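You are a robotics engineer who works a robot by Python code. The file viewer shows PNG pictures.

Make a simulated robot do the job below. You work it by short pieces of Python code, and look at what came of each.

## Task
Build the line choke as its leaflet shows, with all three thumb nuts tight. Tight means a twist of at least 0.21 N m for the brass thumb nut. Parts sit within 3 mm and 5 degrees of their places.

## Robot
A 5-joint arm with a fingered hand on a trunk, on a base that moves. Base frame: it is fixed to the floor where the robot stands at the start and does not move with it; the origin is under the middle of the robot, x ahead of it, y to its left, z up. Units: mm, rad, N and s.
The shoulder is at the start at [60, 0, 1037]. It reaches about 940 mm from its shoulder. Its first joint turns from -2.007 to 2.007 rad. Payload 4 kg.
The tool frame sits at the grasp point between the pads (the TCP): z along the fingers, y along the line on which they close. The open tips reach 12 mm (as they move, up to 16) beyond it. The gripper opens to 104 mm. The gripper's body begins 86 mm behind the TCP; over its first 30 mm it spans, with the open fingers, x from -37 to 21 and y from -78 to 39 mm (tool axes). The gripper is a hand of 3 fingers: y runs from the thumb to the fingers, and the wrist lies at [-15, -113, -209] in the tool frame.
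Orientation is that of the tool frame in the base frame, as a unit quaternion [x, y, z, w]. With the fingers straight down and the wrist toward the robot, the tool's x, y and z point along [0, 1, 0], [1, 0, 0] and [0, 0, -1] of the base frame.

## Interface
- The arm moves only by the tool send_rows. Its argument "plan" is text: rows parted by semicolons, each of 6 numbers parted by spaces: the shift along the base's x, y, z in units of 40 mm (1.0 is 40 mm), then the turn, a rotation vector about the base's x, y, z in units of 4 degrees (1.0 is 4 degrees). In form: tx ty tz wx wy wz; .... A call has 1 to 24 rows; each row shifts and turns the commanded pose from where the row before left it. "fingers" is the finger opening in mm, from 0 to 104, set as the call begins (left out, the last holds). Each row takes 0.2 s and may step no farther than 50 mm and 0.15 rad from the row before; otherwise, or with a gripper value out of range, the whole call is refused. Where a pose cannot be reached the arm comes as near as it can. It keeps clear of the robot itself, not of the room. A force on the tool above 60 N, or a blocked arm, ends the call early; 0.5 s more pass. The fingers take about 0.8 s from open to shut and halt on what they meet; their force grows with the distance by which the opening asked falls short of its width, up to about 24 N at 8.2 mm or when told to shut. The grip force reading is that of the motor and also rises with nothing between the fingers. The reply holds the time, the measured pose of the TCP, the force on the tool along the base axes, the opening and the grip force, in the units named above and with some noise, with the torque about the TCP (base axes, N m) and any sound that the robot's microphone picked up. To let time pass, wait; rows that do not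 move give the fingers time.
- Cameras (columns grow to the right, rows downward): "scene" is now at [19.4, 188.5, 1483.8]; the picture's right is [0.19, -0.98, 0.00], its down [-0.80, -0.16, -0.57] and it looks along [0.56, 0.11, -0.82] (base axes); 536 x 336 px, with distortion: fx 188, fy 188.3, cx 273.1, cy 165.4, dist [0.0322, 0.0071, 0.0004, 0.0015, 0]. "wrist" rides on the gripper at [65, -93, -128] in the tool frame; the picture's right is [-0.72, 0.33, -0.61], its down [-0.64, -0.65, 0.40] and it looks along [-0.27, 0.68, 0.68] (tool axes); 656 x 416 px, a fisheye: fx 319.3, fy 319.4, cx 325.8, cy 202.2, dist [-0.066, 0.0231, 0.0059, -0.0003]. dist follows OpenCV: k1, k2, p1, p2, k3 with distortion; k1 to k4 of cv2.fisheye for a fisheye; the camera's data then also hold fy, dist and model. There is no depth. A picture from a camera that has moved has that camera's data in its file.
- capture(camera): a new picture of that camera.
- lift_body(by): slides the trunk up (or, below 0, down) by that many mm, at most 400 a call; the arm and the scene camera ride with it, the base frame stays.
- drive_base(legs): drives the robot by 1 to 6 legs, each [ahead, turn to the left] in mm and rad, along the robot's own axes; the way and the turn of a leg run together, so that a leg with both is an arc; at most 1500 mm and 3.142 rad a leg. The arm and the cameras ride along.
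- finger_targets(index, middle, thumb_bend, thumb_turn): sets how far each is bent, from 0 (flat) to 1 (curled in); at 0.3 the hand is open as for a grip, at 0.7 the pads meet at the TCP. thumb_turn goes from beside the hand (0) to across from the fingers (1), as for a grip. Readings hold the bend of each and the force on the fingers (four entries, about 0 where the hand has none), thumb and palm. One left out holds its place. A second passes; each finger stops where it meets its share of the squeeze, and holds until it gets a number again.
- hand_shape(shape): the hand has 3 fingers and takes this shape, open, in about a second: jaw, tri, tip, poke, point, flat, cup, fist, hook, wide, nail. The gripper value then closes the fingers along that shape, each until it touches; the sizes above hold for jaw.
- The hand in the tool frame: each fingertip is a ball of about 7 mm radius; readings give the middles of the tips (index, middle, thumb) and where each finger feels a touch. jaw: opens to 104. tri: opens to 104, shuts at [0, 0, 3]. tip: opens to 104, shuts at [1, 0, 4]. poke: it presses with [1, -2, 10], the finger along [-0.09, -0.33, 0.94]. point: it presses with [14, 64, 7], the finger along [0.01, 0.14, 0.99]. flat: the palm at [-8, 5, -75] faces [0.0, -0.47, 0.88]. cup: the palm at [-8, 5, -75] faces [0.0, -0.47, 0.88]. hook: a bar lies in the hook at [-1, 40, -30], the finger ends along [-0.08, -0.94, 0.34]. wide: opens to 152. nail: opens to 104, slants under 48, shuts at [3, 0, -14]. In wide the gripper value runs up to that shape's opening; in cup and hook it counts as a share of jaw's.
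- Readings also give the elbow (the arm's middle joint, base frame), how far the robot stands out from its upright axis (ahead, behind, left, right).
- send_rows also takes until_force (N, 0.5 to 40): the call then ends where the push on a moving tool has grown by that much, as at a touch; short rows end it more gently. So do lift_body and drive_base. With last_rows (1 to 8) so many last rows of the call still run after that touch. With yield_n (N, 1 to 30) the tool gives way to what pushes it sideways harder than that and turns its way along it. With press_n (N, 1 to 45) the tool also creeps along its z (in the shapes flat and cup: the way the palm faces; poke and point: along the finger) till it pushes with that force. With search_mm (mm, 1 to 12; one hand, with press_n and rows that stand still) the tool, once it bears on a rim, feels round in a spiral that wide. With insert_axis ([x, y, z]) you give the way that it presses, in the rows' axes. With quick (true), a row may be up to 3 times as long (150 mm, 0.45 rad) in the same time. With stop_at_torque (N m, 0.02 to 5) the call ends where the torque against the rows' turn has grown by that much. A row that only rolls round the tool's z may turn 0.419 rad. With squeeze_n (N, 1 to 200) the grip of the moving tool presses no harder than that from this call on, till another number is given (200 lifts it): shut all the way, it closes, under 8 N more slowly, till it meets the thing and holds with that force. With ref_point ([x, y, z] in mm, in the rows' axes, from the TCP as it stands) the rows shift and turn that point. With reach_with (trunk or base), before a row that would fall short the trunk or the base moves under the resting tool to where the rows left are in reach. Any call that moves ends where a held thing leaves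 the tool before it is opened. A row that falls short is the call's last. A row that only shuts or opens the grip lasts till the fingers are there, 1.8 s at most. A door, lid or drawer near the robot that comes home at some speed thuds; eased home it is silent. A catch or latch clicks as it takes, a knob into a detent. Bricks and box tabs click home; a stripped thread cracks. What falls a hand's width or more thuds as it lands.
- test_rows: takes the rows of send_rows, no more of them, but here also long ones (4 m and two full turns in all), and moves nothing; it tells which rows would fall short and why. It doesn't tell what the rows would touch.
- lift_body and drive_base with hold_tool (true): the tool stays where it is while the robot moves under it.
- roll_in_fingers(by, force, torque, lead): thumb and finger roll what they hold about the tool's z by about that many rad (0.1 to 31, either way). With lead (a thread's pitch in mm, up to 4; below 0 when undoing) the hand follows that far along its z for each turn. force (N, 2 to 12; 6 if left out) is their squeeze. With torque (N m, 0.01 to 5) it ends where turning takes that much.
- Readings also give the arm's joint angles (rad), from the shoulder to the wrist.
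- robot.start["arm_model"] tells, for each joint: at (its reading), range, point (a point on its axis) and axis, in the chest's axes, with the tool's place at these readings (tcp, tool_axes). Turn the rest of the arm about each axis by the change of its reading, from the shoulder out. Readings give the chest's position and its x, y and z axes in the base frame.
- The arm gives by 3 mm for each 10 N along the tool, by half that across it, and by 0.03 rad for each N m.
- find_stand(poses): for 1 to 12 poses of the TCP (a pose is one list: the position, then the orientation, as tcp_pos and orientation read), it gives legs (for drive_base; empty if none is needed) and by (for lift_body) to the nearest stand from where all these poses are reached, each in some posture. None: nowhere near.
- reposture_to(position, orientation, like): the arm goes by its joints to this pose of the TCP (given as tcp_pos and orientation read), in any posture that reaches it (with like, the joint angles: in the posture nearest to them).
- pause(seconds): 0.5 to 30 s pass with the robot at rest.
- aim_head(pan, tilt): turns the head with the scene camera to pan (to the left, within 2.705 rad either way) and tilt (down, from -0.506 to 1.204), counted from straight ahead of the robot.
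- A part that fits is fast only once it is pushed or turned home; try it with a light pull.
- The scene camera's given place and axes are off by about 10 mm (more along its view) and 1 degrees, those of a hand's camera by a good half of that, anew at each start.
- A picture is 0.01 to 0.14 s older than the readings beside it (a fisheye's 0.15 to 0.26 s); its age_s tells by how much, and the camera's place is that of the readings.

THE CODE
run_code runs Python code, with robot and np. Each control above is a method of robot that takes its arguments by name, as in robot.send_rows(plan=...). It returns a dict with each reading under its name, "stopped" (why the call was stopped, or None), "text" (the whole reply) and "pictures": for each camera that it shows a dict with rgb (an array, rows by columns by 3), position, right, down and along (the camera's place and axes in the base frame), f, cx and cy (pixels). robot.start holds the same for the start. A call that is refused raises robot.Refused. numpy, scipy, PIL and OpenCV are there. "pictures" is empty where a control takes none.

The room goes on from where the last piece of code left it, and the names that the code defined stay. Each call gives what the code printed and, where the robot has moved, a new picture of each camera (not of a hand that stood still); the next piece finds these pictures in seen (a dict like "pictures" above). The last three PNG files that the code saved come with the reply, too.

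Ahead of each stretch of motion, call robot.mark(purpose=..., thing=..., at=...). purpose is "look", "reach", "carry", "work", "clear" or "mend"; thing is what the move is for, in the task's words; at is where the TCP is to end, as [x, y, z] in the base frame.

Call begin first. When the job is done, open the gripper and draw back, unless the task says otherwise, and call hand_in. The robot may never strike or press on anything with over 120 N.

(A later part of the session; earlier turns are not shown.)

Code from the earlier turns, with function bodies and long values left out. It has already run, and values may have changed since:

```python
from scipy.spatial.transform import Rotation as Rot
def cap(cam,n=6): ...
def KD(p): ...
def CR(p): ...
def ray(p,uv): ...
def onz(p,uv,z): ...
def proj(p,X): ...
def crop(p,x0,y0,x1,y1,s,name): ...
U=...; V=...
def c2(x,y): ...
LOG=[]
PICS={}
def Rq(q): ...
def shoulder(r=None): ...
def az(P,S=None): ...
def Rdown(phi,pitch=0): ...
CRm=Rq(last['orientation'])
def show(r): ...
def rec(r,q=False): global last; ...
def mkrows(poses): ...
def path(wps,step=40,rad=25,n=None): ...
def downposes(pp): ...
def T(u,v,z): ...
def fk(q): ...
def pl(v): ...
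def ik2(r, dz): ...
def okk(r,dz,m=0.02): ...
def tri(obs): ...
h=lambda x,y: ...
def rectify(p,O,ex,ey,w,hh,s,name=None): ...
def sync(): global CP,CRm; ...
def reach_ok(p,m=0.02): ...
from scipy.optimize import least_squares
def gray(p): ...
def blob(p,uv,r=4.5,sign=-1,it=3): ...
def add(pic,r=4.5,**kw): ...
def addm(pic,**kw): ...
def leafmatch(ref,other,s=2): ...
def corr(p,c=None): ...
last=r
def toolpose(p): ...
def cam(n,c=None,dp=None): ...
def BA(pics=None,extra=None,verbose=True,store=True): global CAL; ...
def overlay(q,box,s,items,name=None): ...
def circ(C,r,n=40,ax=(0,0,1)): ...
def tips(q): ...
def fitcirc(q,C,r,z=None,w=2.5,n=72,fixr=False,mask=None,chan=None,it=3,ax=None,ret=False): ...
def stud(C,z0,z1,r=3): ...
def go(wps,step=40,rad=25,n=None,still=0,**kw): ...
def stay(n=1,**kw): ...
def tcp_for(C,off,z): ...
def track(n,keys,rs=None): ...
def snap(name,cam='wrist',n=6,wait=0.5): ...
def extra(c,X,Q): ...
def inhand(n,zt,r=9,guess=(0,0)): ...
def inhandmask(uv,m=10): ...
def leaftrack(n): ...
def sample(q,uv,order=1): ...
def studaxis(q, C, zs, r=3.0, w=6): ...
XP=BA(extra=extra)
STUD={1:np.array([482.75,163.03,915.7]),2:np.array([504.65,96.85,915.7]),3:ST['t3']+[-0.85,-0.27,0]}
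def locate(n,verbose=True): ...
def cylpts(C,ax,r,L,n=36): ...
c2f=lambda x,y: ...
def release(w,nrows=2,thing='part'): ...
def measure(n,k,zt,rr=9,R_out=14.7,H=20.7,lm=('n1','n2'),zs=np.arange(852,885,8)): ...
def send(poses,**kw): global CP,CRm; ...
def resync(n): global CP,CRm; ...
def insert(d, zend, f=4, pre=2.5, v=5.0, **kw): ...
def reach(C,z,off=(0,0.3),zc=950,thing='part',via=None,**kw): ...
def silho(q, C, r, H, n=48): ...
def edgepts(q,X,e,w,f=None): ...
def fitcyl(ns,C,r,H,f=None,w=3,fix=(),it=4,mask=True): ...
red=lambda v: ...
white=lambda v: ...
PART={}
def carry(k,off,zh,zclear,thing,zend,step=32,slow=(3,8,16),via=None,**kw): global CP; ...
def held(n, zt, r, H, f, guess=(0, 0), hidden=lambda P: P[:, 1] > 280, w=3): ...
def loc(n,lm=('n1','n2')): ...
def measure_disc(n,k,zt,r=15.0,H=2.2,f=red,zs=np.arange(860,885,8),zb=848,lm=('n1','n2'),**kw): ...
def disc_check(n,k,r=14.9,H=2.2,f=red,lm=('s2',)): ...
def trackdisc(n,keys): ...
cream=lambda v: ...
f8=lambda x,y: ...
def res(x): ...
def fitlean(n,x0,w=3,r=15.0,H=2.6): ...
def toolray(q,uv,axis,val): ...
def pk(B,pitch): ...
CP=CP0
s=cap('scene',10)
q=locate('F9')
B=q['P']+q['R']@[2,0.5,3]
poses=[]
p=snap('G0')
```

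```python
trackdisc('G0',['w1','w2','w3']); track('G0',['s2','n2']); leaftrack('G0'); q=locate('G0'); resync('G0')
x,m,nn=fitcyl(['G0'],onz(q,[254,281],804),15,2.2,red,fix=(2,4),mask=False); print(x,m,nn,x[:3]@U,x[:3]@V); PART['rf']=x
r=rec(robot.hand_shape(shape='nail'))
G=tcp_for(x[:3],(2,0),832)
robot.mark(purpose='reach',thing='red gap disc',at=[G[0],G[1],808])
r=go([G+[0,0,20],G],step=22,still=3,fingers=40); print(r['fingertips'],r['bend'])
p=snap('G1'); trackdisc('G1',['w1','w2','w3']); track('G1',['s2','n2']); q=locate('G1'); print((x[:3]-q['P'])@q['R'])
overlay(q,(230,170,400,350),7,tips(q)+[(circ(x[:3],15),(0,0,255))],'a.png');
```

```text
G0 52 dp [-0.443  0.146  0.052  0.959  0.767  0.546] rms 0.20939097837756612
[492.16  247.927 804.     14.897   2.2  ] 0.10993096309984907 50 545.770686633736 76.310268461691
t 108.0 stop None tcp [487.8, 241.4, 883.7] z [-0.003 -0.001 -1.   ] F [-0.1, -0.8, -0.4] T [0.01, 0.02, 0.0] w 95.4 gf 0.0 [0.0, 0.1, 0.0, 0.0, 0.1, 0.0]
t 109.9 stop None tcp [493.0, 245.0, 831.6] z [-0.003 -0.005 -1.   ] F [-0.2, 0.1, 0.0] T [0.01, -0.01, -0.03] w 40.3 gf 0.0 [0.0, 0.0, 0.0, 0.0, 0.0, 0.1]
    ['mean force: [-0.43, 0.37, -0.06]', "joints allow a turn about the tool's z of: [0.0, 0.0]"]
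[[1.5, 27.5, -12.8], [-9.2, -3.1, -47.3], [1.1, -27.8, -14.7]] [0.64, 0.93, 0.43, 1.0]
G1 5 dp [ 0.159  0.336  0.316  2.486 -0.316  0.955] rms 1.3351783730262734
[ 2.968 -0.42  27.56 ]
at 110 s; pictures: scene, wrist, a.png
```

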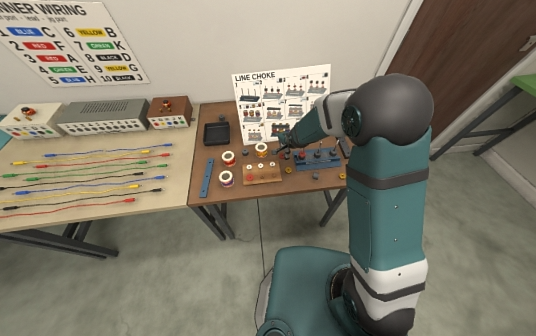

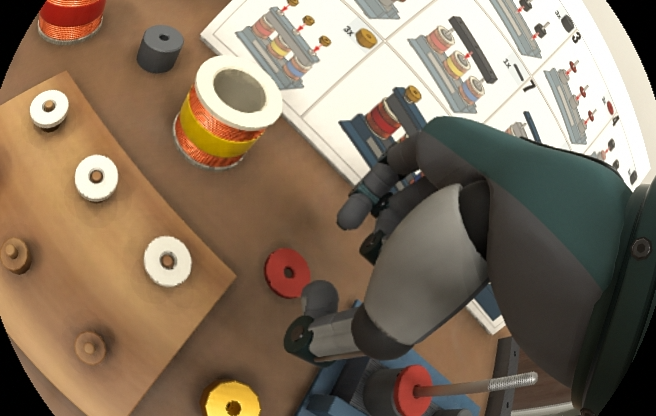

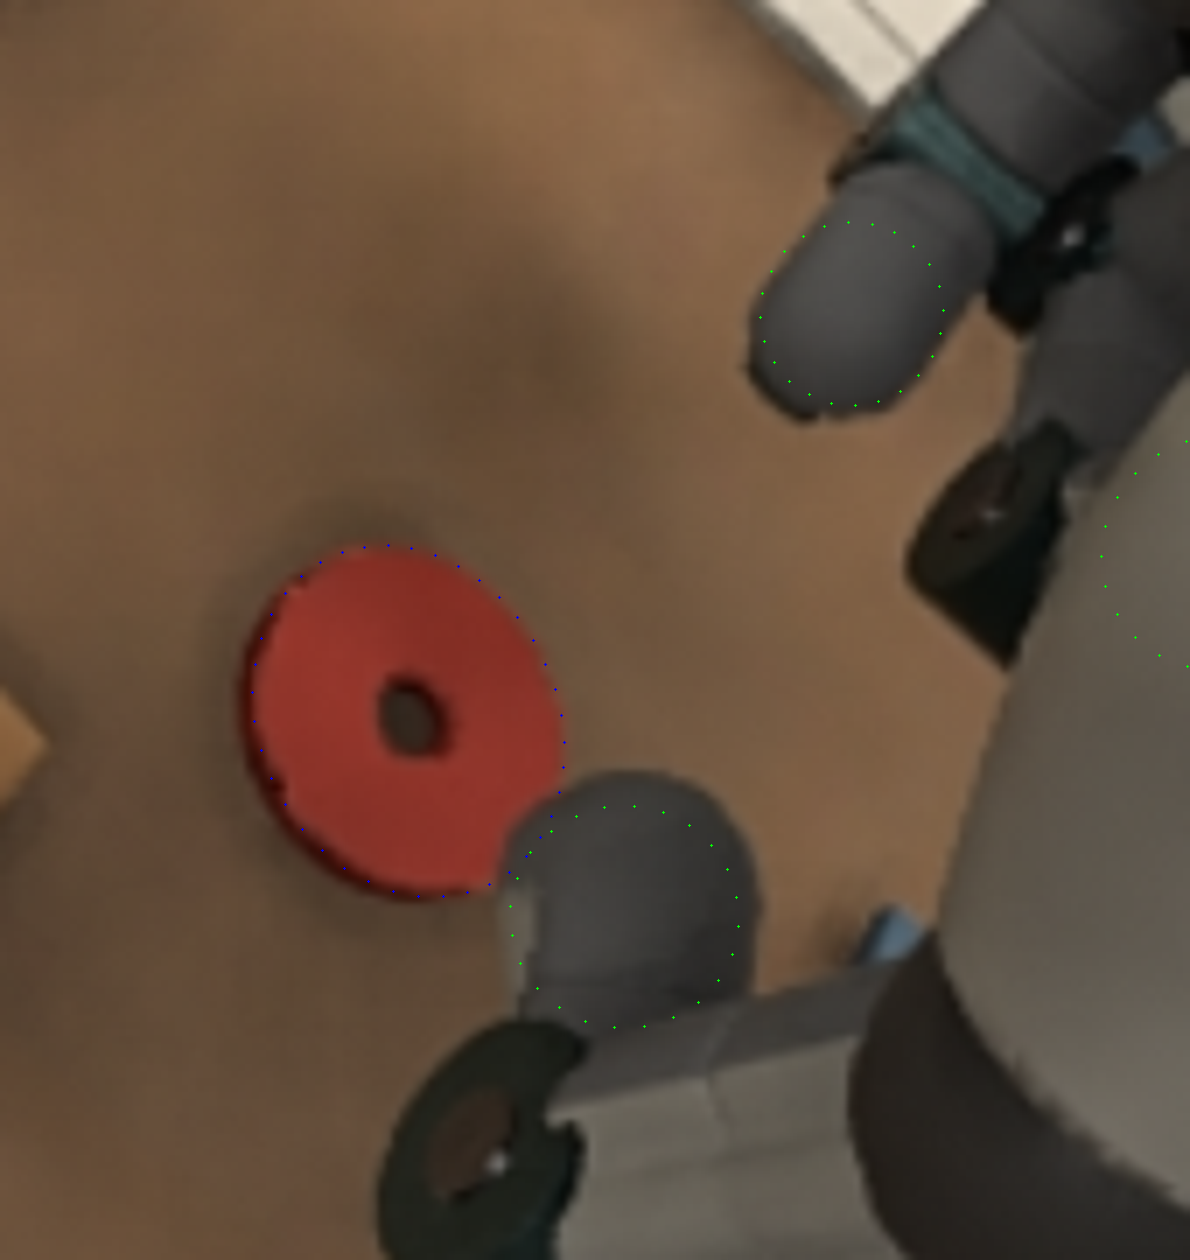

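```python
t,m,nn=held('G1',27.6,15,2.2,red,guess=(3,-0.4),hidden=lambda P:(P[:,0]>298)&(P[:,1]>278)); print(t,m,nn)
dd=q['R']@[t[0]-1.3,t[1]+0.15,0]; dd[2]=0
a=CP+dd
r=go([[a[0],a[1],812],[a[0],a[1],803]],step=14,rad=3)
r=go([[a[0],a[1],791]],n=6,until_force=2)
p=snap('G2'); crop(p,230,170,400,350,6,'a.png'); print(r['fingertips'])
```

```text
[ 2.895 -0.43  27.6  ] 0.1873634129291979 53
t 111.0 stop None tcp [492.4, 247.4, 803.3] z [-0.007 -0.    -1.   ] F [0.7, -0.8, -0.3] T [0.0, 0.03, 0.01] w 40.8 gf 0.1 [0.0, 0.1, 0.1, 0.0, 0.0, 0.0]
    ["joints allow a turn about the tool's z of: [0.0, 0.0]"]
t 112.9 stop stopped in row 6: the force on the tool changed by as much as was asked; the commanded pose now lies on the row's line, as far along as the tool got tcp [492.2, 247.2, 793.3] z [-0.004  0.    -1.   ] F [-0.7, 0.4, 1.8] T [0.02, -0.02, -0.03] w 40.8 gf 0.1 [1.1, 0.0, 0.0, 0.1, 0.0, 0.0]
    ['touch: [[5.2, 23.7, -6.0], -, -]', "joints allow a turn about the tool's z of: [0.0, 0.0]", "stopped in row 6: the force on the tool changed by as much as was asked; the commanded pose now lies on the row's line, as far along as the tool got"]
[[1.3, 26.4, -14.0], [-9.2, -3.1, -47.3], [1.1, -27.8, -14.7]]
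at 113 s; pictures: scene, wrist, a.png
```

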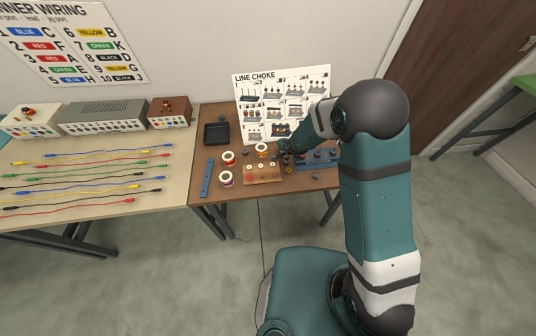

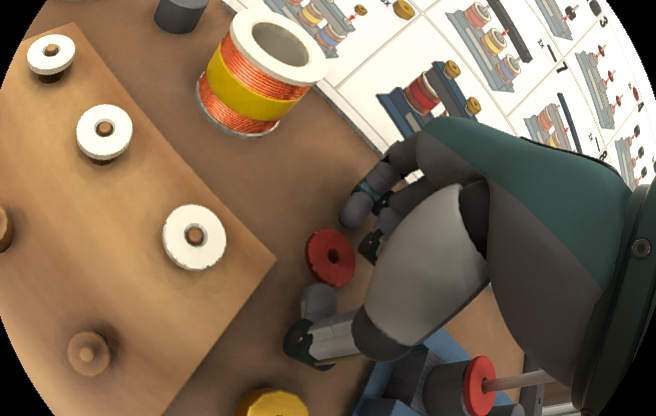

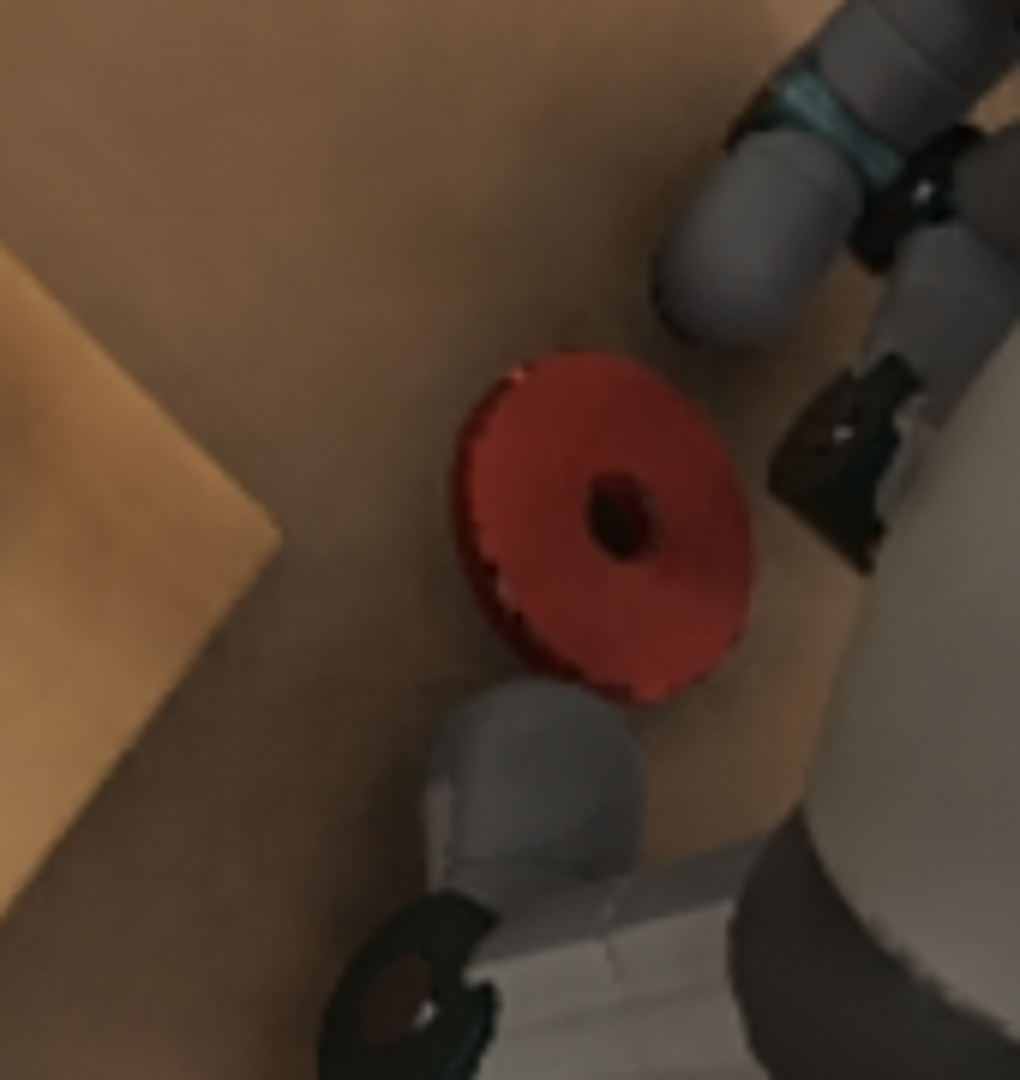

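```python
r=stay(2,press_n=3)
r=stay(1,fingers=0,squeeze_n=5,press_n=3); print(r['fingertips'])
p=snap('G3',wait=0.1,n=4); crop(p,250,180,400,340,7,'a.png')
```

```text
t 113.5 stop None tcp [492.5, 247.3, 793.0] z [-0.004  0.    -1.   ] F [1.0, 0.3, 1.7] T [0.05, -0.03, -0.01] w 40.8 gf 0.0 [2.0, 0.0, 0.1, 0.1, 0.1, 0.0]
    ['mean force: [0.69, 0.01, 1.19]', 'touch: [[4.6, 23.6, -6.2], -, -]', "joints allow a turn about the tool's z of: [0.0, 0.0]"]
t 115.0 stop None tcp [492.0, 247.3, 793.0] z [-0.007 -0.    -1.   ] F [0.0, -0.2, 3.9] T [0.02, -0.01, -0.01] w 23.0 gf 5.2 [7.3, 0.1, 0.0, 0.0, 7.5, 0.1]
    ['touch: [[0.8, 13.2, -7.7], -, [-0.3, -15.1, -8.1]]', "joints allow a turn about the tool's z of: [0.0, 0.0]"]
[[3.5, 18.4, -13.3], [-9.6, -3.4, -50.8], [2.0, -21.2, -15.0]]
at 115 s; pictures: scene, wrist, a.png
```

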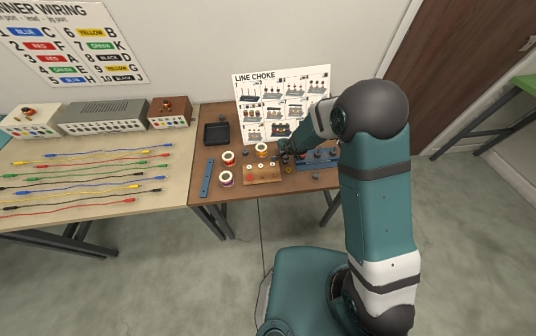

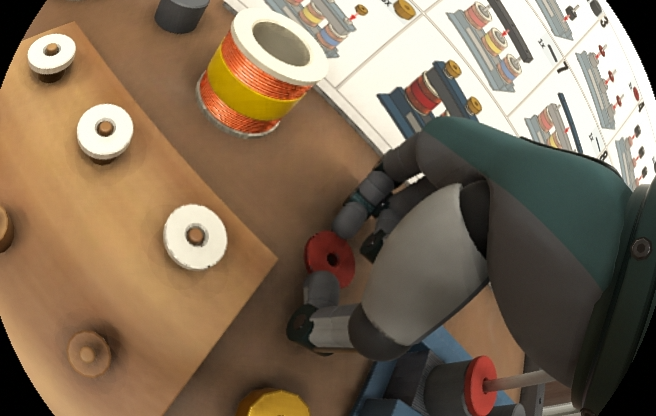

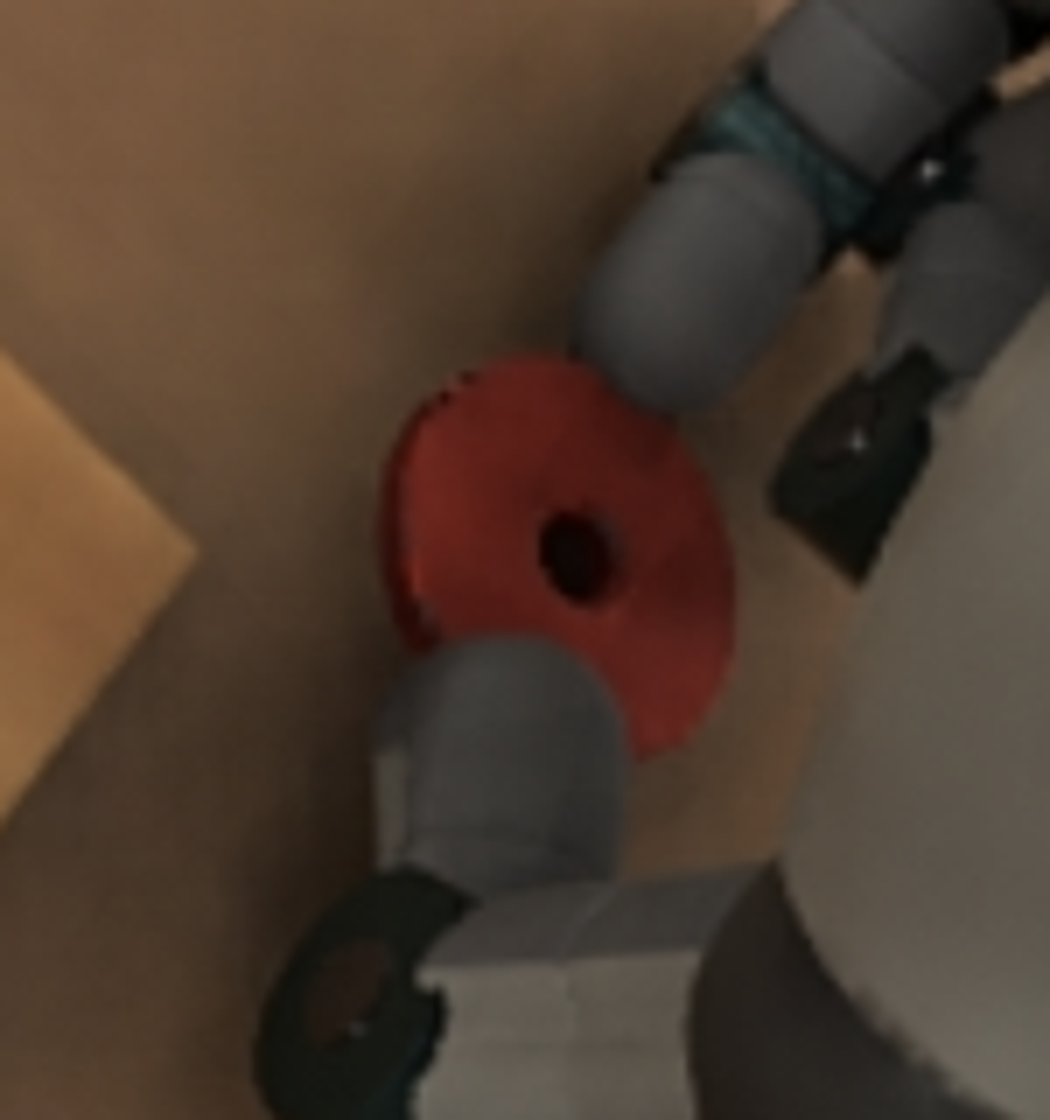

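```python
robot.mark(purpose='carry',thing='red gap disc onto middle stud',at=[STUD[2][0],STUD[2][1],895])
r=send(downposes([CP+[0,0,s] for s in (4,10,16,16)])); print(r['fingertips'])
p=snap('G4',wait=0.1,n=4); crop(p,250,180,400,340,7,'a.png')
```

```text
t 116.3 stop None tcp [492.1, 247.9, 807.1] z [ 0.003 -0.002 -1.   ] F [0.0, 0.1, 0.4] T [-0.02, 0.04, 0.04] w 22.2 gf 4.9 [5.6, 0.1, 0.0, 0.1, 5.4, 0.0]
    ['touch: [[-1.1, 14.3, -8.5], -, [-1.0, -15.4, -7.5]]', "joints allow a turn about the tool's z of: [0.0, 0.0]"]
[[3.5, 18.4, -13.3], [-9.4, -1.8, -57.2], [2.0, -21.2, -15.0]]
at 116 s; pictures: scene, wrist, a.png
```

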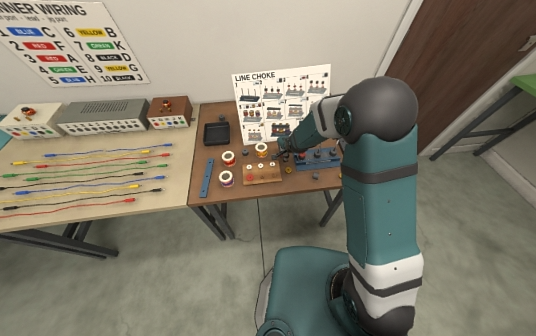

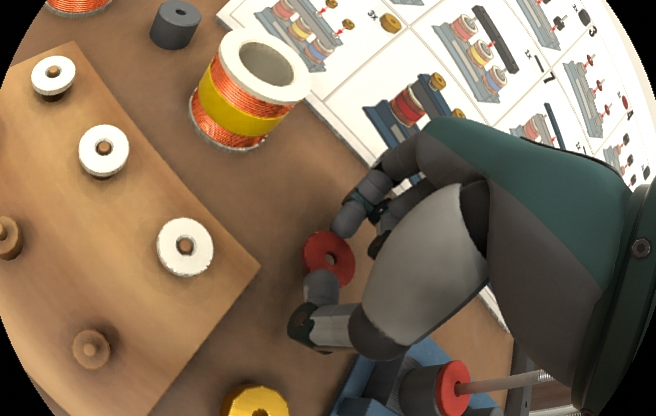

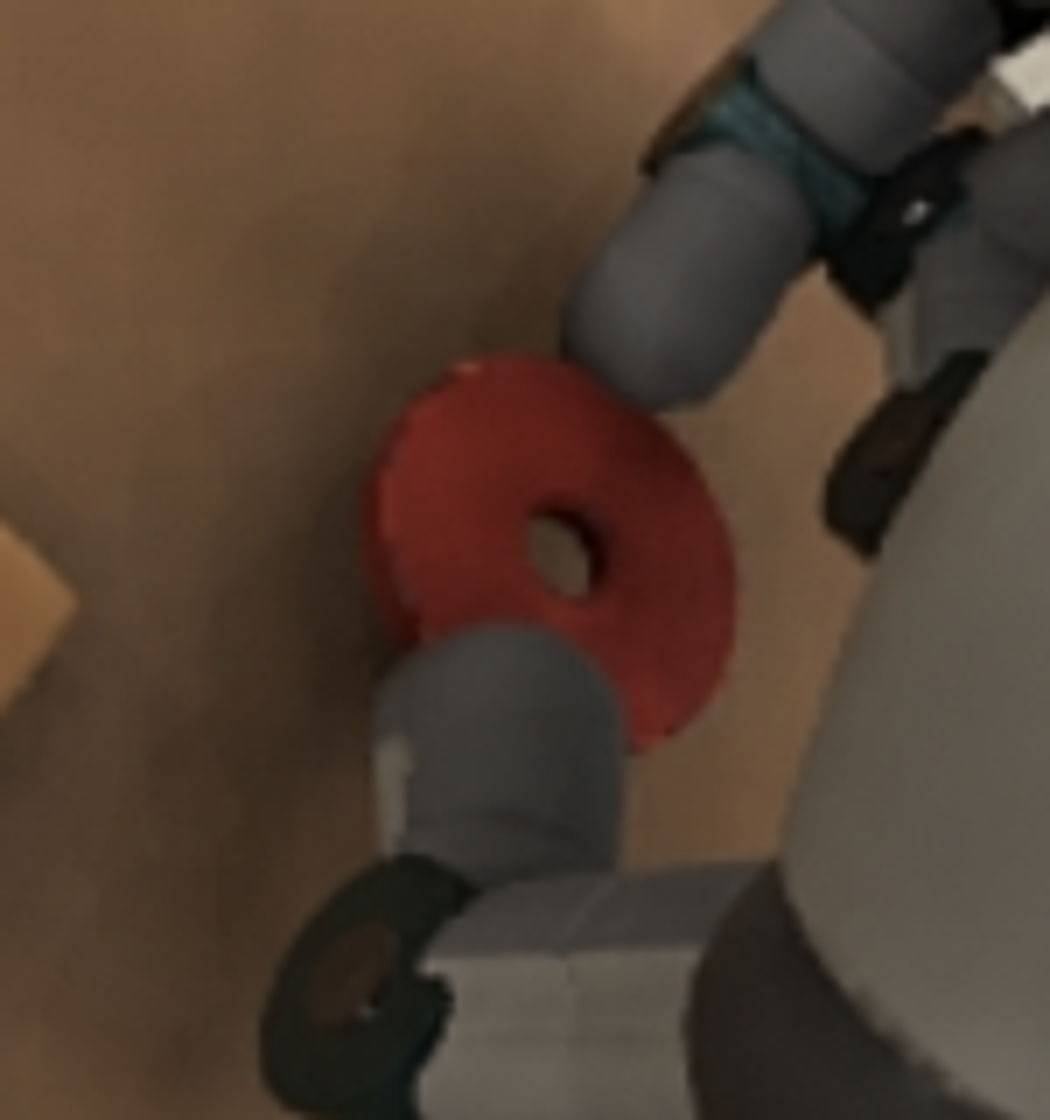

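```python
def toolcam(n):
    q=cam(n); qt=dict(q); M=np.diag([1,-1,-1.])@q['R'].T
    qt['position']=M@(q['position']-q['P']); qt['right'],qt['down'],qt['along']=(M@CR(q)).T
    return qt
def heldtilt(n,zt,r,H,f,guess=(0,0),hidden=lambda P:(P[:,1]>268)&(P[:,0]<342),w=3,tilt=(0,0)):
    qt=toolcam(n); x=np.array([guess[0],-guess[1],tilt[0],tilt[1]],float); th=np.linspace(0,2*np.pi,64,endpoint=False)
    for it in range(5):
        M=Rot.from_rotvec([x[2],x[3],0]).as_matrix(); e=np.c_[np.cos(th),np.sin(th),0*th]@M.T; X=np.array([x[0],x[1],-zt])+r*e
        near=((qt['position']-X)*e).sum(1)>0; X[near]-=H*M[:,2]
        P,ok=edgepts(qt,X,e,w,f); ok&=~hidden(proj(qt,X)); D=ray(qt,P[ok]); nr=near[ok]
        def res(x):
            nn=Rot.from_rotvec([x[2],x[3],0]).apply([0,0,1]); C=np.array([x[0],x[1],-zt])-nr[:,None]*H*nn
            Y=qt['position']+D*(((C-qt['position'])@nn)/(D@nn))[:,None]
            return np.r_[np.linalg.norm(Y-C,axis=1)-r,x[2]*6,x[3]*1.5]
        s=least_squares(res,x,loss='soft_l1',f_scale=.15); x=s.x; w=max(1.3,w*.7)
    nn=Rot.from_rotvec([x[2],x[3],0]).apply([0,0,1])
    return np.array([x[0],-x[1],zt]),nn*[1,-1,-1],np.median(np.abs(s.fun)),ok.sum()
for n in ('G3','G4'): print(heldtilt(n,-10,14.9,2.2,red,guess=(1,-1)))
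r=rec(robot.pause(seconds=1.5))
p=snap('G5',wait=0,n=4); print(heldtilt('G5',-10,14.9,2.2,red,guess=(1,-1))); crop(p,250,180,400,340,7,'a.png')
```

```text
(array([  0.441,  -2.008, -10.   ]), array([-0.022, -0.01 , -1.   ]), np.float64(0.1282013173835992), np.int64(49))
(array([  1.427,  -2.302, -10.   ]), array([ 0.065,  0.002, -0.998]), np.float64(0.12942054828090477), np.int64(49))
t 117.8 stop None tcp [492.0, 248.0, 807.3] z [ 0.004 -0.    -1.   ] F [0.9, 0.2, -0.4] T [-0.01, 0.01, -0.01] w 22.2 gf 4.5 [5.6, 0.1, 0.0, 0.0, 5.5, 0.0]
    ['mean force: [0.25, 0.0, 0.0]', 'touch: [[-0.5, 13.7, -7.5], -, [-1.1, -15.3, -7.3]]']
(array([  1.419,  -2.3  , -10.   ]), array([ 0.067,  0.005, -0.998]), np.float64(0.14231411970040142), np.int64(48))
at 118 s; pictures: scene, wrist, a.png
```

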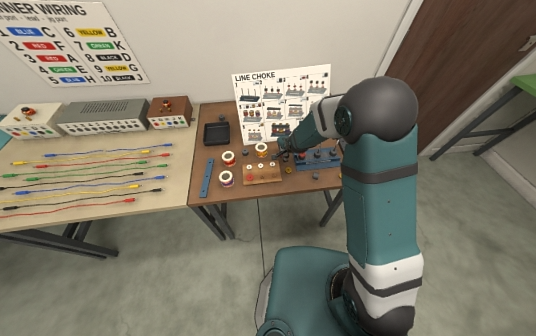

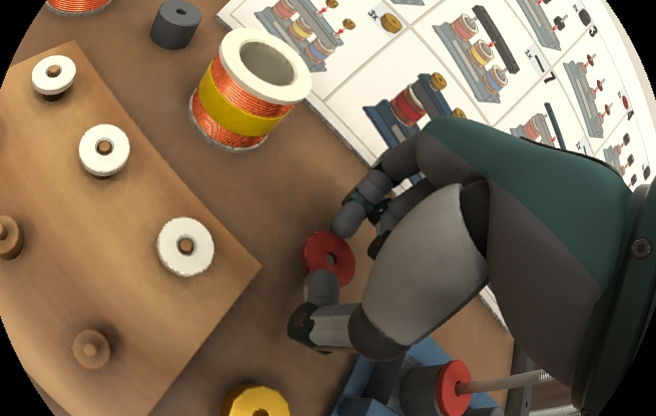

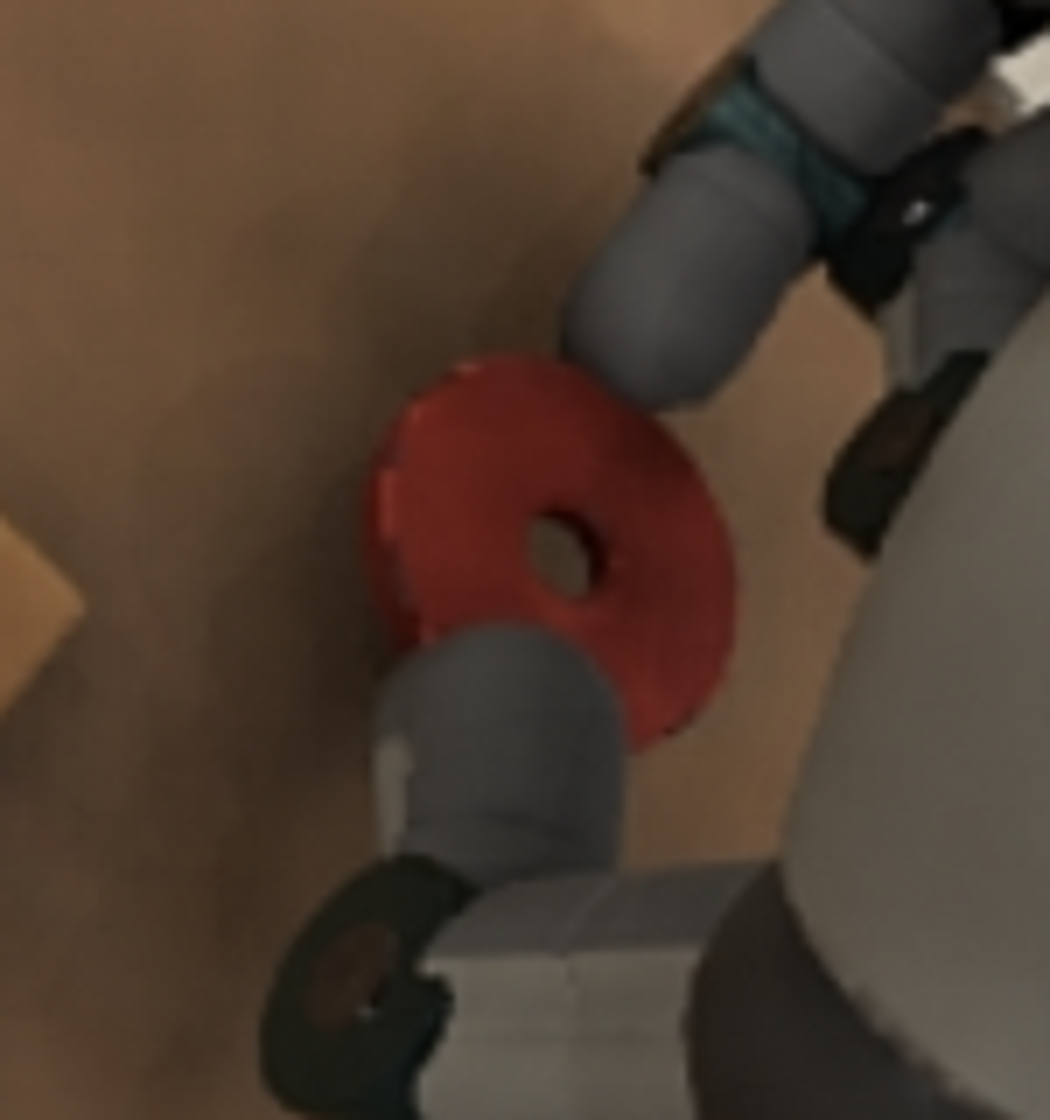

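```python
trackdisc('G3',['w1','w2','w3']); leaftrack('G3'); q=locate('G3'); zt=q['P'][2]-804; print(zt)
trackdisc('G5',['w1','w2','w3']); leaftrack('G5'); q=locate('G5'); print(q['P']-CP,Rot.from_matrix(q['R']@CRm.T).as_rotvec()); resync('G5')
zt=zt+0.4
t=heldtilt('G5',zt,14.9,2.2,red,guess=(1,-1))[0]; print(t)
r=carry(2,t[:2],913.5,930,'red gap disc onto middle stud',880,slow=(8,),step=28)
def measure_nail(n,k,zt,r=14.9,H=2.2,f=red,zs=np.arange(860,885,8),zb=848,lm=('n1','n2'),guess=(1,-1.5),**kw):
    q=loc(n,lm); t,nn,m,cnt=heldtilt(n,zt,r,H,f,guess=guess,**kw); C=q['P']+q['R']@t; N=q['R']@nn
    print('in hand',t,nn,m,cnt,'P-CP',q['P']-CP); print('stud lateral',studaxis(q,STUD[k],zs)[0][:,1])
    d=STUD[k]-(C-N*3); print('to go',d)
    overlay(q,(240,200,390,330),8,stud(STUD[k],zb,915.7)+[(circ(C,r,40,N),(0,255,0)),(circ(C,4,16,N),(0,255,0))],'a.png')
    return d
d=measure_nail('G6',2,zt)
```

```text
G3 45 dp [-0.398  0.146  0.689  0.254 -2.691  0.516] rms 0.33750203843252913
-10.290805208560982
G5 46 dp [ 0.331 -0.662  0.643  0.088 -1.794 -0.425] rms 0.32602009103942126
[ 0.102  0.159 -0.789] [-0.001 -0.006  0.006]
[ 1.37  -2.206 -9.891]
t 119.7 stop stopped in row 8: the held thing left the tool; the commanded pose is now the measured one tcp [493.7, 224.4, 929.4] z [ 0.  0. -1.] F [0.8, -0.2, 0.3] T [-0.01, 0.02, 0.0] w 9.4 gf 0.2 [0.1, 0.1, 0.0, 0.0, 0.1, 0.0]
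    ["joints allow a turn about the tool's z of: [0.0, 0.0]", 'heard: thud', 'stopped in row 8: the held thing left the tool; the commanded pose is now the measured one']
G6 47 dp [ 0.555 -0.617 -0.101  0.245  0.045 -1.456] rms 0.11375429374382805
in hand [ 1.279 -0.296 -9.891] [-0.014  0.078 -0.997] 0.4755928614937517 43 P-CP [ 0.824 -0.599  0.636]
stud lateral [-0.05  0.    0.1  -0.3 ]
to go [  11.136 -127.963  -21.236]
at 120 s; pictures: scene, wrist, a.png
```

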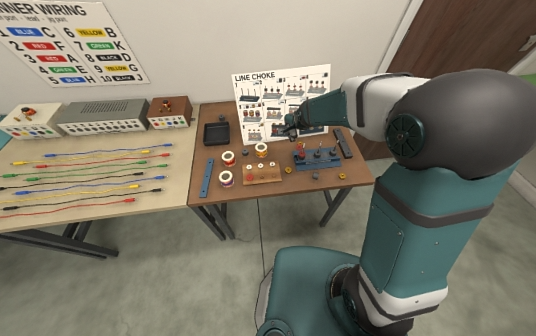

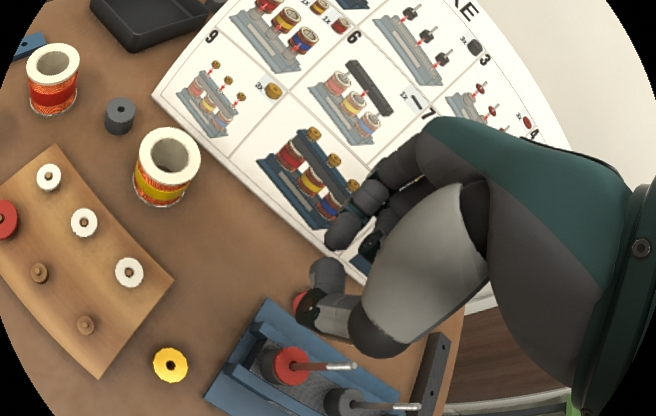

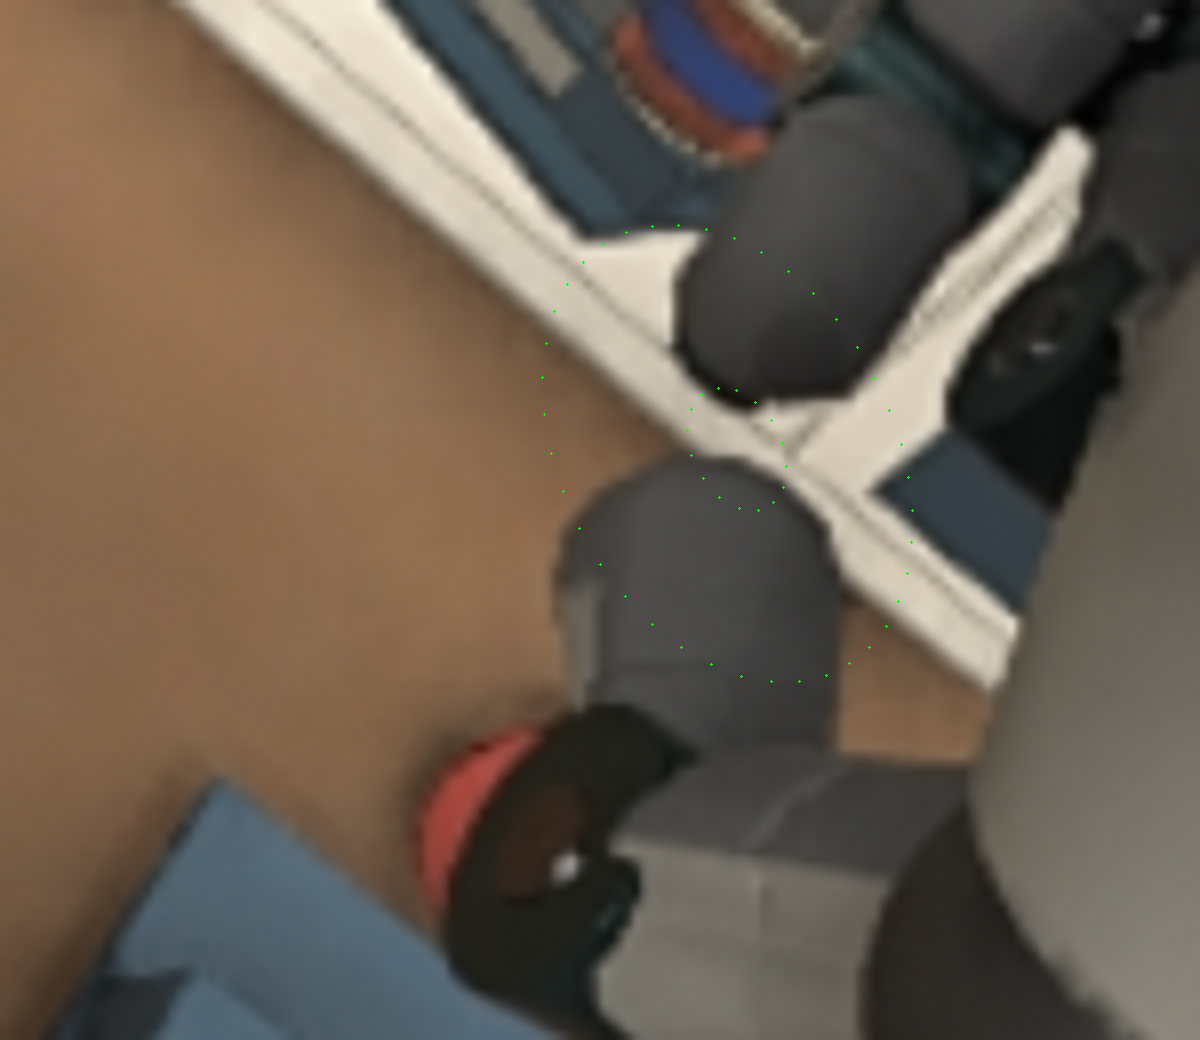

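```python
robot.mark(purpose='mend',thing='red gap disc',at=list(CP))
r=rec(robot.hand_shape(shape='poke'))
q=loc('H0',('n2','s2')); crop(PICS['H0'],220,220,420,400,6,'a.png')
s=cap('scene',10); crop(s,270,125,350,185,14,'b.png')
for l in LOG[-60:]: print(l['time_s'],l['chest position'],l['bend'],l['width'],l['gripper_force'])
```

```text
t 121.5 stop None tcp [493.4, 224.5, 929.5] z [ 0.001  0.002 -1.   ] F [0.9, 0.7, -0.5] T [-0.01, 0.02, 0.03] w 0.0 gf 0.0 [0.0, 0.0, 0.0, 0.0, 0.0, 0.0]
H0 47 dp [ 0.533 -0.464 -0.208 -0.032  0.303 -1.224] rms 0.13132321063385755
5.5 [-50.2, 0.2, 1037.5] [0.3, 0.3, 0.3, 0.97] 103.7 0.1
6.9 [-50.4, 0.2, 1037.5] [0.51, 0.5, 0.5, 1.0] 50.9 0.1
10.9 [-50.5, 0.2, 1037.5] [0.5, 0.5, 0.5, 1.0] 52.5 0.0
13.0 [-50.4, 0.2, 1037.5] [0.64, 0.6, 0.59, 1.0] 25.9 8.3
14.8 [-49.9, -0.6, 1036.5] [0.68, 0.67, 0.69, 1.0] 2.9 0.0
16.3 [-50.2, 0.1, 1036.5] [0.7, 0.71, 0.7, 1.0] 0.0 12.0
17.2 [-50.2, 0.1, 1036.5] [0.34, 0.32, 0.32, 1.0] 97.8 0.0
19.7 [-50.1, 0.2, 1036.5] [0.51, 0.5, 0.5, 1.0] 49.6 0.1
20.7 [-50.1, 0.2, 1036.5] [0.51, 0.5, 0.5, 1.0] 49.6 0.2
23.1 [-50.2, 0.1, 1036.5] [0.51, 0.51, 0.5, 1.0] 50.4 0.0
23.6 [-50.3, 0.1, 1036.5] [0.51, 0.51, 0.5, 1.0] 50.4 0.0
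25.3 [-50.2, 0.1, 1036.5] [0.61, 0.61, 0.6, 1.0] 24.5 10.6
28.0 [-50.1, 0.1, 1036.5] [0.62, 0.62, 0.61, 1.0] 22.7 13.8
29.0 [-50.1, 0.1, 1036.5] [0.62, 0.62, 0.61, 1.0] 22.7 14.2
30.7 [-50.0, 0.2, 1036.5] [0.62, 0.62, 0.61, 1.0] 22.7 13.7
34.5 [-50.0, 0.2, 1036.5] [0.63, 0.62, 0.61, 1.0] 23.6 14.3
35.7 [-50.2, 0.1, 1036.5] [0.53, 0.53, 0.52, 1.0] 46.0 0.0
38.2 [-50.3, 0.1, 1036.5] [0.53, 0.53, 0.52, 1.0] 46.1 0.0
39.4 [-50.2, 0.1, 1036.5] [0.53, 0.53, 0.52, 1.0] 46.1 0.1
40.9 [-50.1, 0.1, 1036.5] [0.62, 0.61, 0.6, 1.0] 25.5 14.0
43.2 [-50.2, 0.1, 1036.5] [0.62, 0.62, 0.61, 1.0] 22.4 14.2
45.5 [-50.1, -0.3, 1036.5] [0.63, 0.63, 0.6, 1.0] 23.8 14.4
48.6 [-50.1, 0.0, 1036.6] [0.63, 0.63, 0.6, 1.0] 24.0 13.7
49.9 [-50.2, 0.1, 1036.5] [0.53, 0.53, 0.53, 1.0] 44.8 0.1
53.1 [-50.2, 0.1, 1036.5] [0.53, 0.53, 0.53, 1.0] 44.9 0.1
54.6 [-50.1, 0.0, 1036.5] [0.62, 0.61, 0.61, 1.0] 24.8 9.7
57.5 [-50.1, 0.1, 1036.5] [0.63, 0.61, 0.62, 1.0] 20.9 14.3
62.0 [-50.6, 0.0, 1036.7] [0.63, 0.62, 0.62, 1.0] 20.9 13.8
64.0 [-50.2, 0.1, 1036.5] [0.53, 0.53, 0.53, 1.0] 42.8 0.0
67.5 [-50.2, 0.1, 1036.6] [0.53, 0.54, 0.54, 1.0] 42.9 0.0
69.8 [-50.2, 0.1, 1036.5] [0.62, 0.61, 0.6, 1.0] 23.5 5.6
73.2 [-50.1, 0.1, 1036.5] [0.63, 0.62, 0.61, 1.0] 22.3 5.5
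76.2 [-50.2, 0.1, 1036.5] [0.71, 0.71, 0.68, 1.0] 2.1 7.8
78.0 [-50.2, 0.1, 1036.5] [0.55, 0.55, 0.57, 1.0] 36.1 0.1
80.7 [-50.1, 0.3, 1036.5] [0.55, 0.55, 0.57, 1.0] 36.1 0.1
81.2 [-50.2, 0.2, 1036.5] [0.55, 0.55, 0.57, 1.0] 36.1 0.1
82.3 [-50.2, 0.2, 1036.5] [0.62, 0.61, 0.61, 1.0] 23.9 7.6
84.5 [-50.2, 0.4, 1036.5] [0.66, 0.64, 0.67, 1.0] 9.0 0.1
85.6 [-50.2, 0.1, 1036.5] [0.32, 0.92, 0.34, 0.98] 95.3 0.0
88.6 [-50.2, 0.1, 1036.5] [0.71, 0.9, 1.0, 0.89] 0.0 0.1
90.5 [-50.2, 0.1, 1036.5] [0.71, 0.93, 1.0, 1.0] 0.0 0.0
92.5 [-50.2, 0.1, 1036.5] [0.71, 0.93, 1.0, 1.0] 0.0 0.0
96.1 [-50.4, 0.2, 1036.6] [0.72, 0.93, 1.0, 1.0] 0.0 0.0
97.9 [-50.2, 0.2, 1036.5] [0.71, 0.93, 1.0, 1.0] 0.0 0.0
98.9 [-50.2, 0.1, 1036.5] [0.71, 0.93, 1.0, 1.0] 0.0 0.0
99.7 [-50.2, 0.1, 1036.5] [0.71, 0.93, 1.0, 1.0] 0.0 0.1
100.9 [-50.2, 0.1, 1036.5] [0.71, 0.93, 1.0, 1.0] 0.0 0.0
103.7 [-50.1, 0.0, 1036.5] [0.71, 0.93, 1.0, 1.0] 0.0 0.1
105.7 [-50.2, 0.1, 1036.5] [0.71, 0.93, 1.0, 1.0] 0.0 0.1
107.1 [-50.1, 0.1, 1036.5] [0.71, 0.93, 1.0, 1.0] 0.0 0.0
108.0 [-50.2, 0.1, 1036.5] [0.32, 0.93, 0.33, 0.98] 95.4 0.0
109.9 [-50.2, 0.2, 1036.5] [0.64, 0.93, 0.43, 1.0] 40.3 0.0
111.0 [-50.2, 0.1, 1036.5] [0.64, 0.93, 0.43, 1.0] 40.8 0.1
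112.9 [-50.2, 0.1, 1036.5] [0.64, 0.93, 0.43, 1.0] 40.8 0.1
113.5 [-50.2, 0.1, 1036.6] [0.65, 0.93, 0.43, 1.0] 40.8 0.0
115.0 [-50.4, 0.0, 1036.6] [0.72, 0.96, 0.5, 1.0] 23.0 5.2
116.3 [-50.2, 0.1, 1036.5] [0.72, 1.0, 0.5, 1.0] 22.2 4.9
117.8 [-50.2, 0.2, 1036.5] [0.72, 1.0, 0.5, 1.0] 22.2 4.5
119.7 [-50.1, 0.4, 1036.5] [0.75, 0.93, 0.5, 1.0] 9.4 0.2
121.5 [-50.2, 0.1, 1036.5] [0.69, 0.89, 1.0, 0.96] 0.0 0.0
at 122 s; pictures: scene, wrist, a.png, b.png
```

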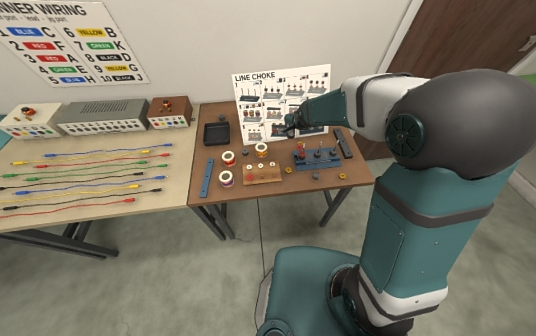

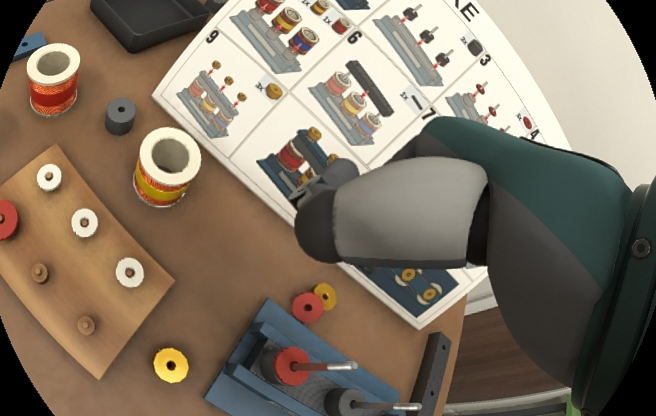

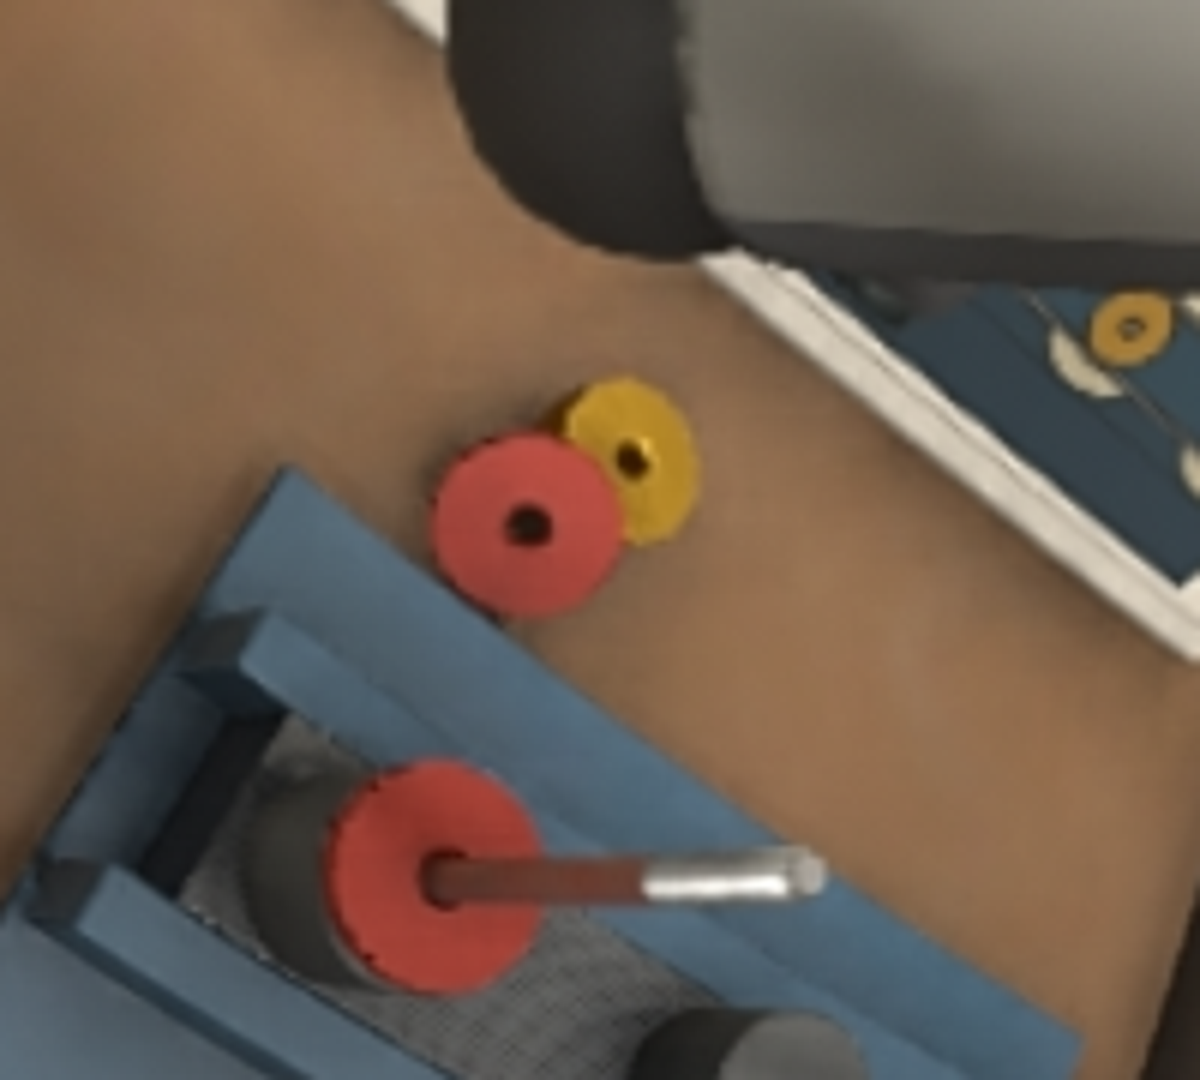

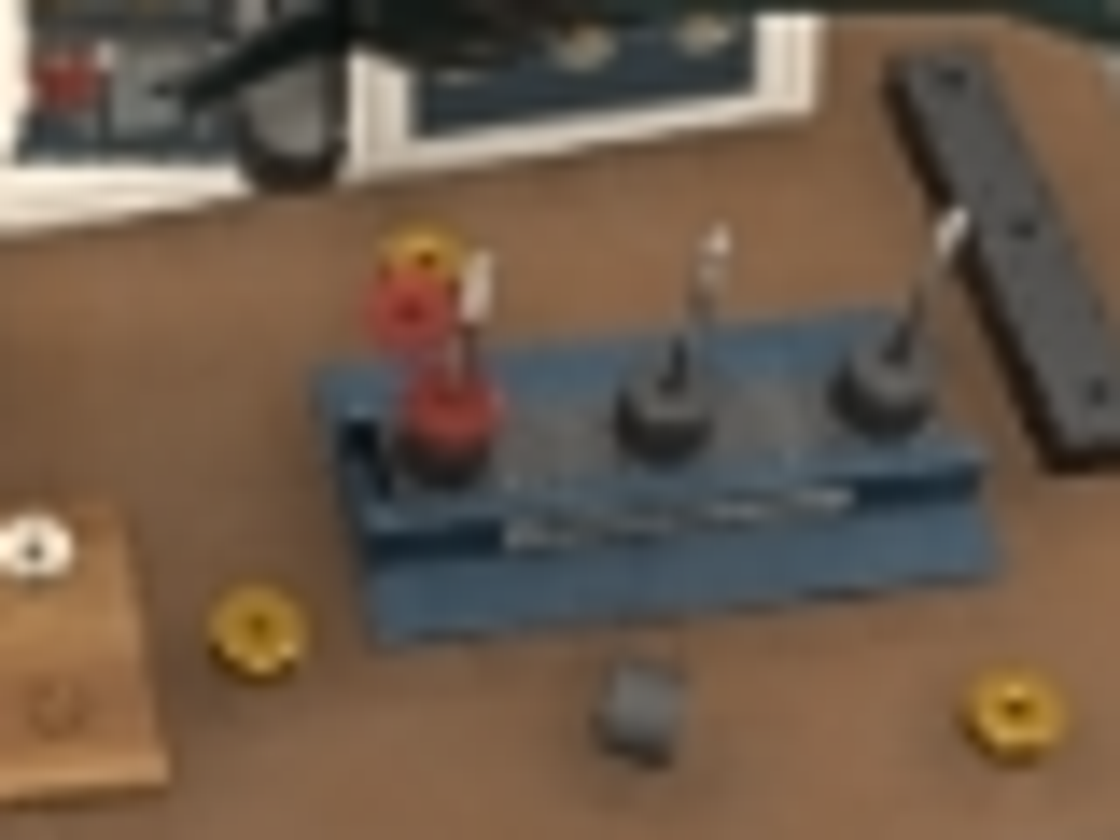

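```python
print(last['fingertips'])
r=rec(robot.pause(seconds=0.5)); print(r['fingertips'],r['bend'])
q=loc('H0',('n2','s2'))
X0=onz(q,[307.6,307.2],810); x,n,m=fitlean('H0',np.r_[X0,0.1,-0.45],r=14.9); print(x,n,m,x[:3]@U,x[:3]@V,n@U,n@V); DISC=(x[:3],n)
N1=onz(q,blob(PICS['H0'],[325,296.3],4.5),815.4); print(N1,XP['n1'],N1@U,N1@V)
c6=lambda x,y:[220+(x+.5)/6-.5,220+(y+.5)/6-.5]
E=onz(q,[c6(287,466),c6(1080,1038)],807); print(E@U,E@V)
E=onz(q,[c6(700,262),c6(1195,660)],801); print('leaflet',E@U,E@V)
overlay(q,(220,130,520,400),4,tips(q)+[(circ(x[:3],14.8,30,n),(0,0,255))],'a.png');
```

```text
[[1.6, 6.0, 3.8], [-8.7, -2.6, -41.3], [9.9, 1.3, -39.9]]
t 122.0 stop None tcp [493.4, 224.5, 929.6] z [ 0.001  0.002 -1.   ] F [-0.8, 0.1, -0.4] T [0.02, -0.07, -0.04] w 0.0 gf 0.1 [0.0, 0.1, 0.0, 0.0, 0.0, 0.0]
    ['mean force: [-0.03, -0.04, 0.06]']
[[2.5, 0.0, 2.7], [-9.6, -2.8, -47.1], [6.0, -3.0, -41.7]] [0.71, 0.93, 1.0, 1.0]
H0 48 dp [ 0.522 -0.332 -0.173  0.14   0.072 -1.338] rms 0.13423936772182046
[549.805 179.267 812.849  -0.128  -0.688] [-0.633  0.118  0.765] 0.22826113846005214 578.246560482661 -7.250189423463241 -0.5615436582084251 0.31537649680725915
[572.767 176.485 815.4  ] [572.586 176.308 815.229] 599.0912365343678 -17.27508776656803
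[563.7   562.055] [  28.382 -169.212]
leaflet [650.551 658.988] [ -19.458 -175.812]
at 122 s; pictures: scene, wrist, a.png
```

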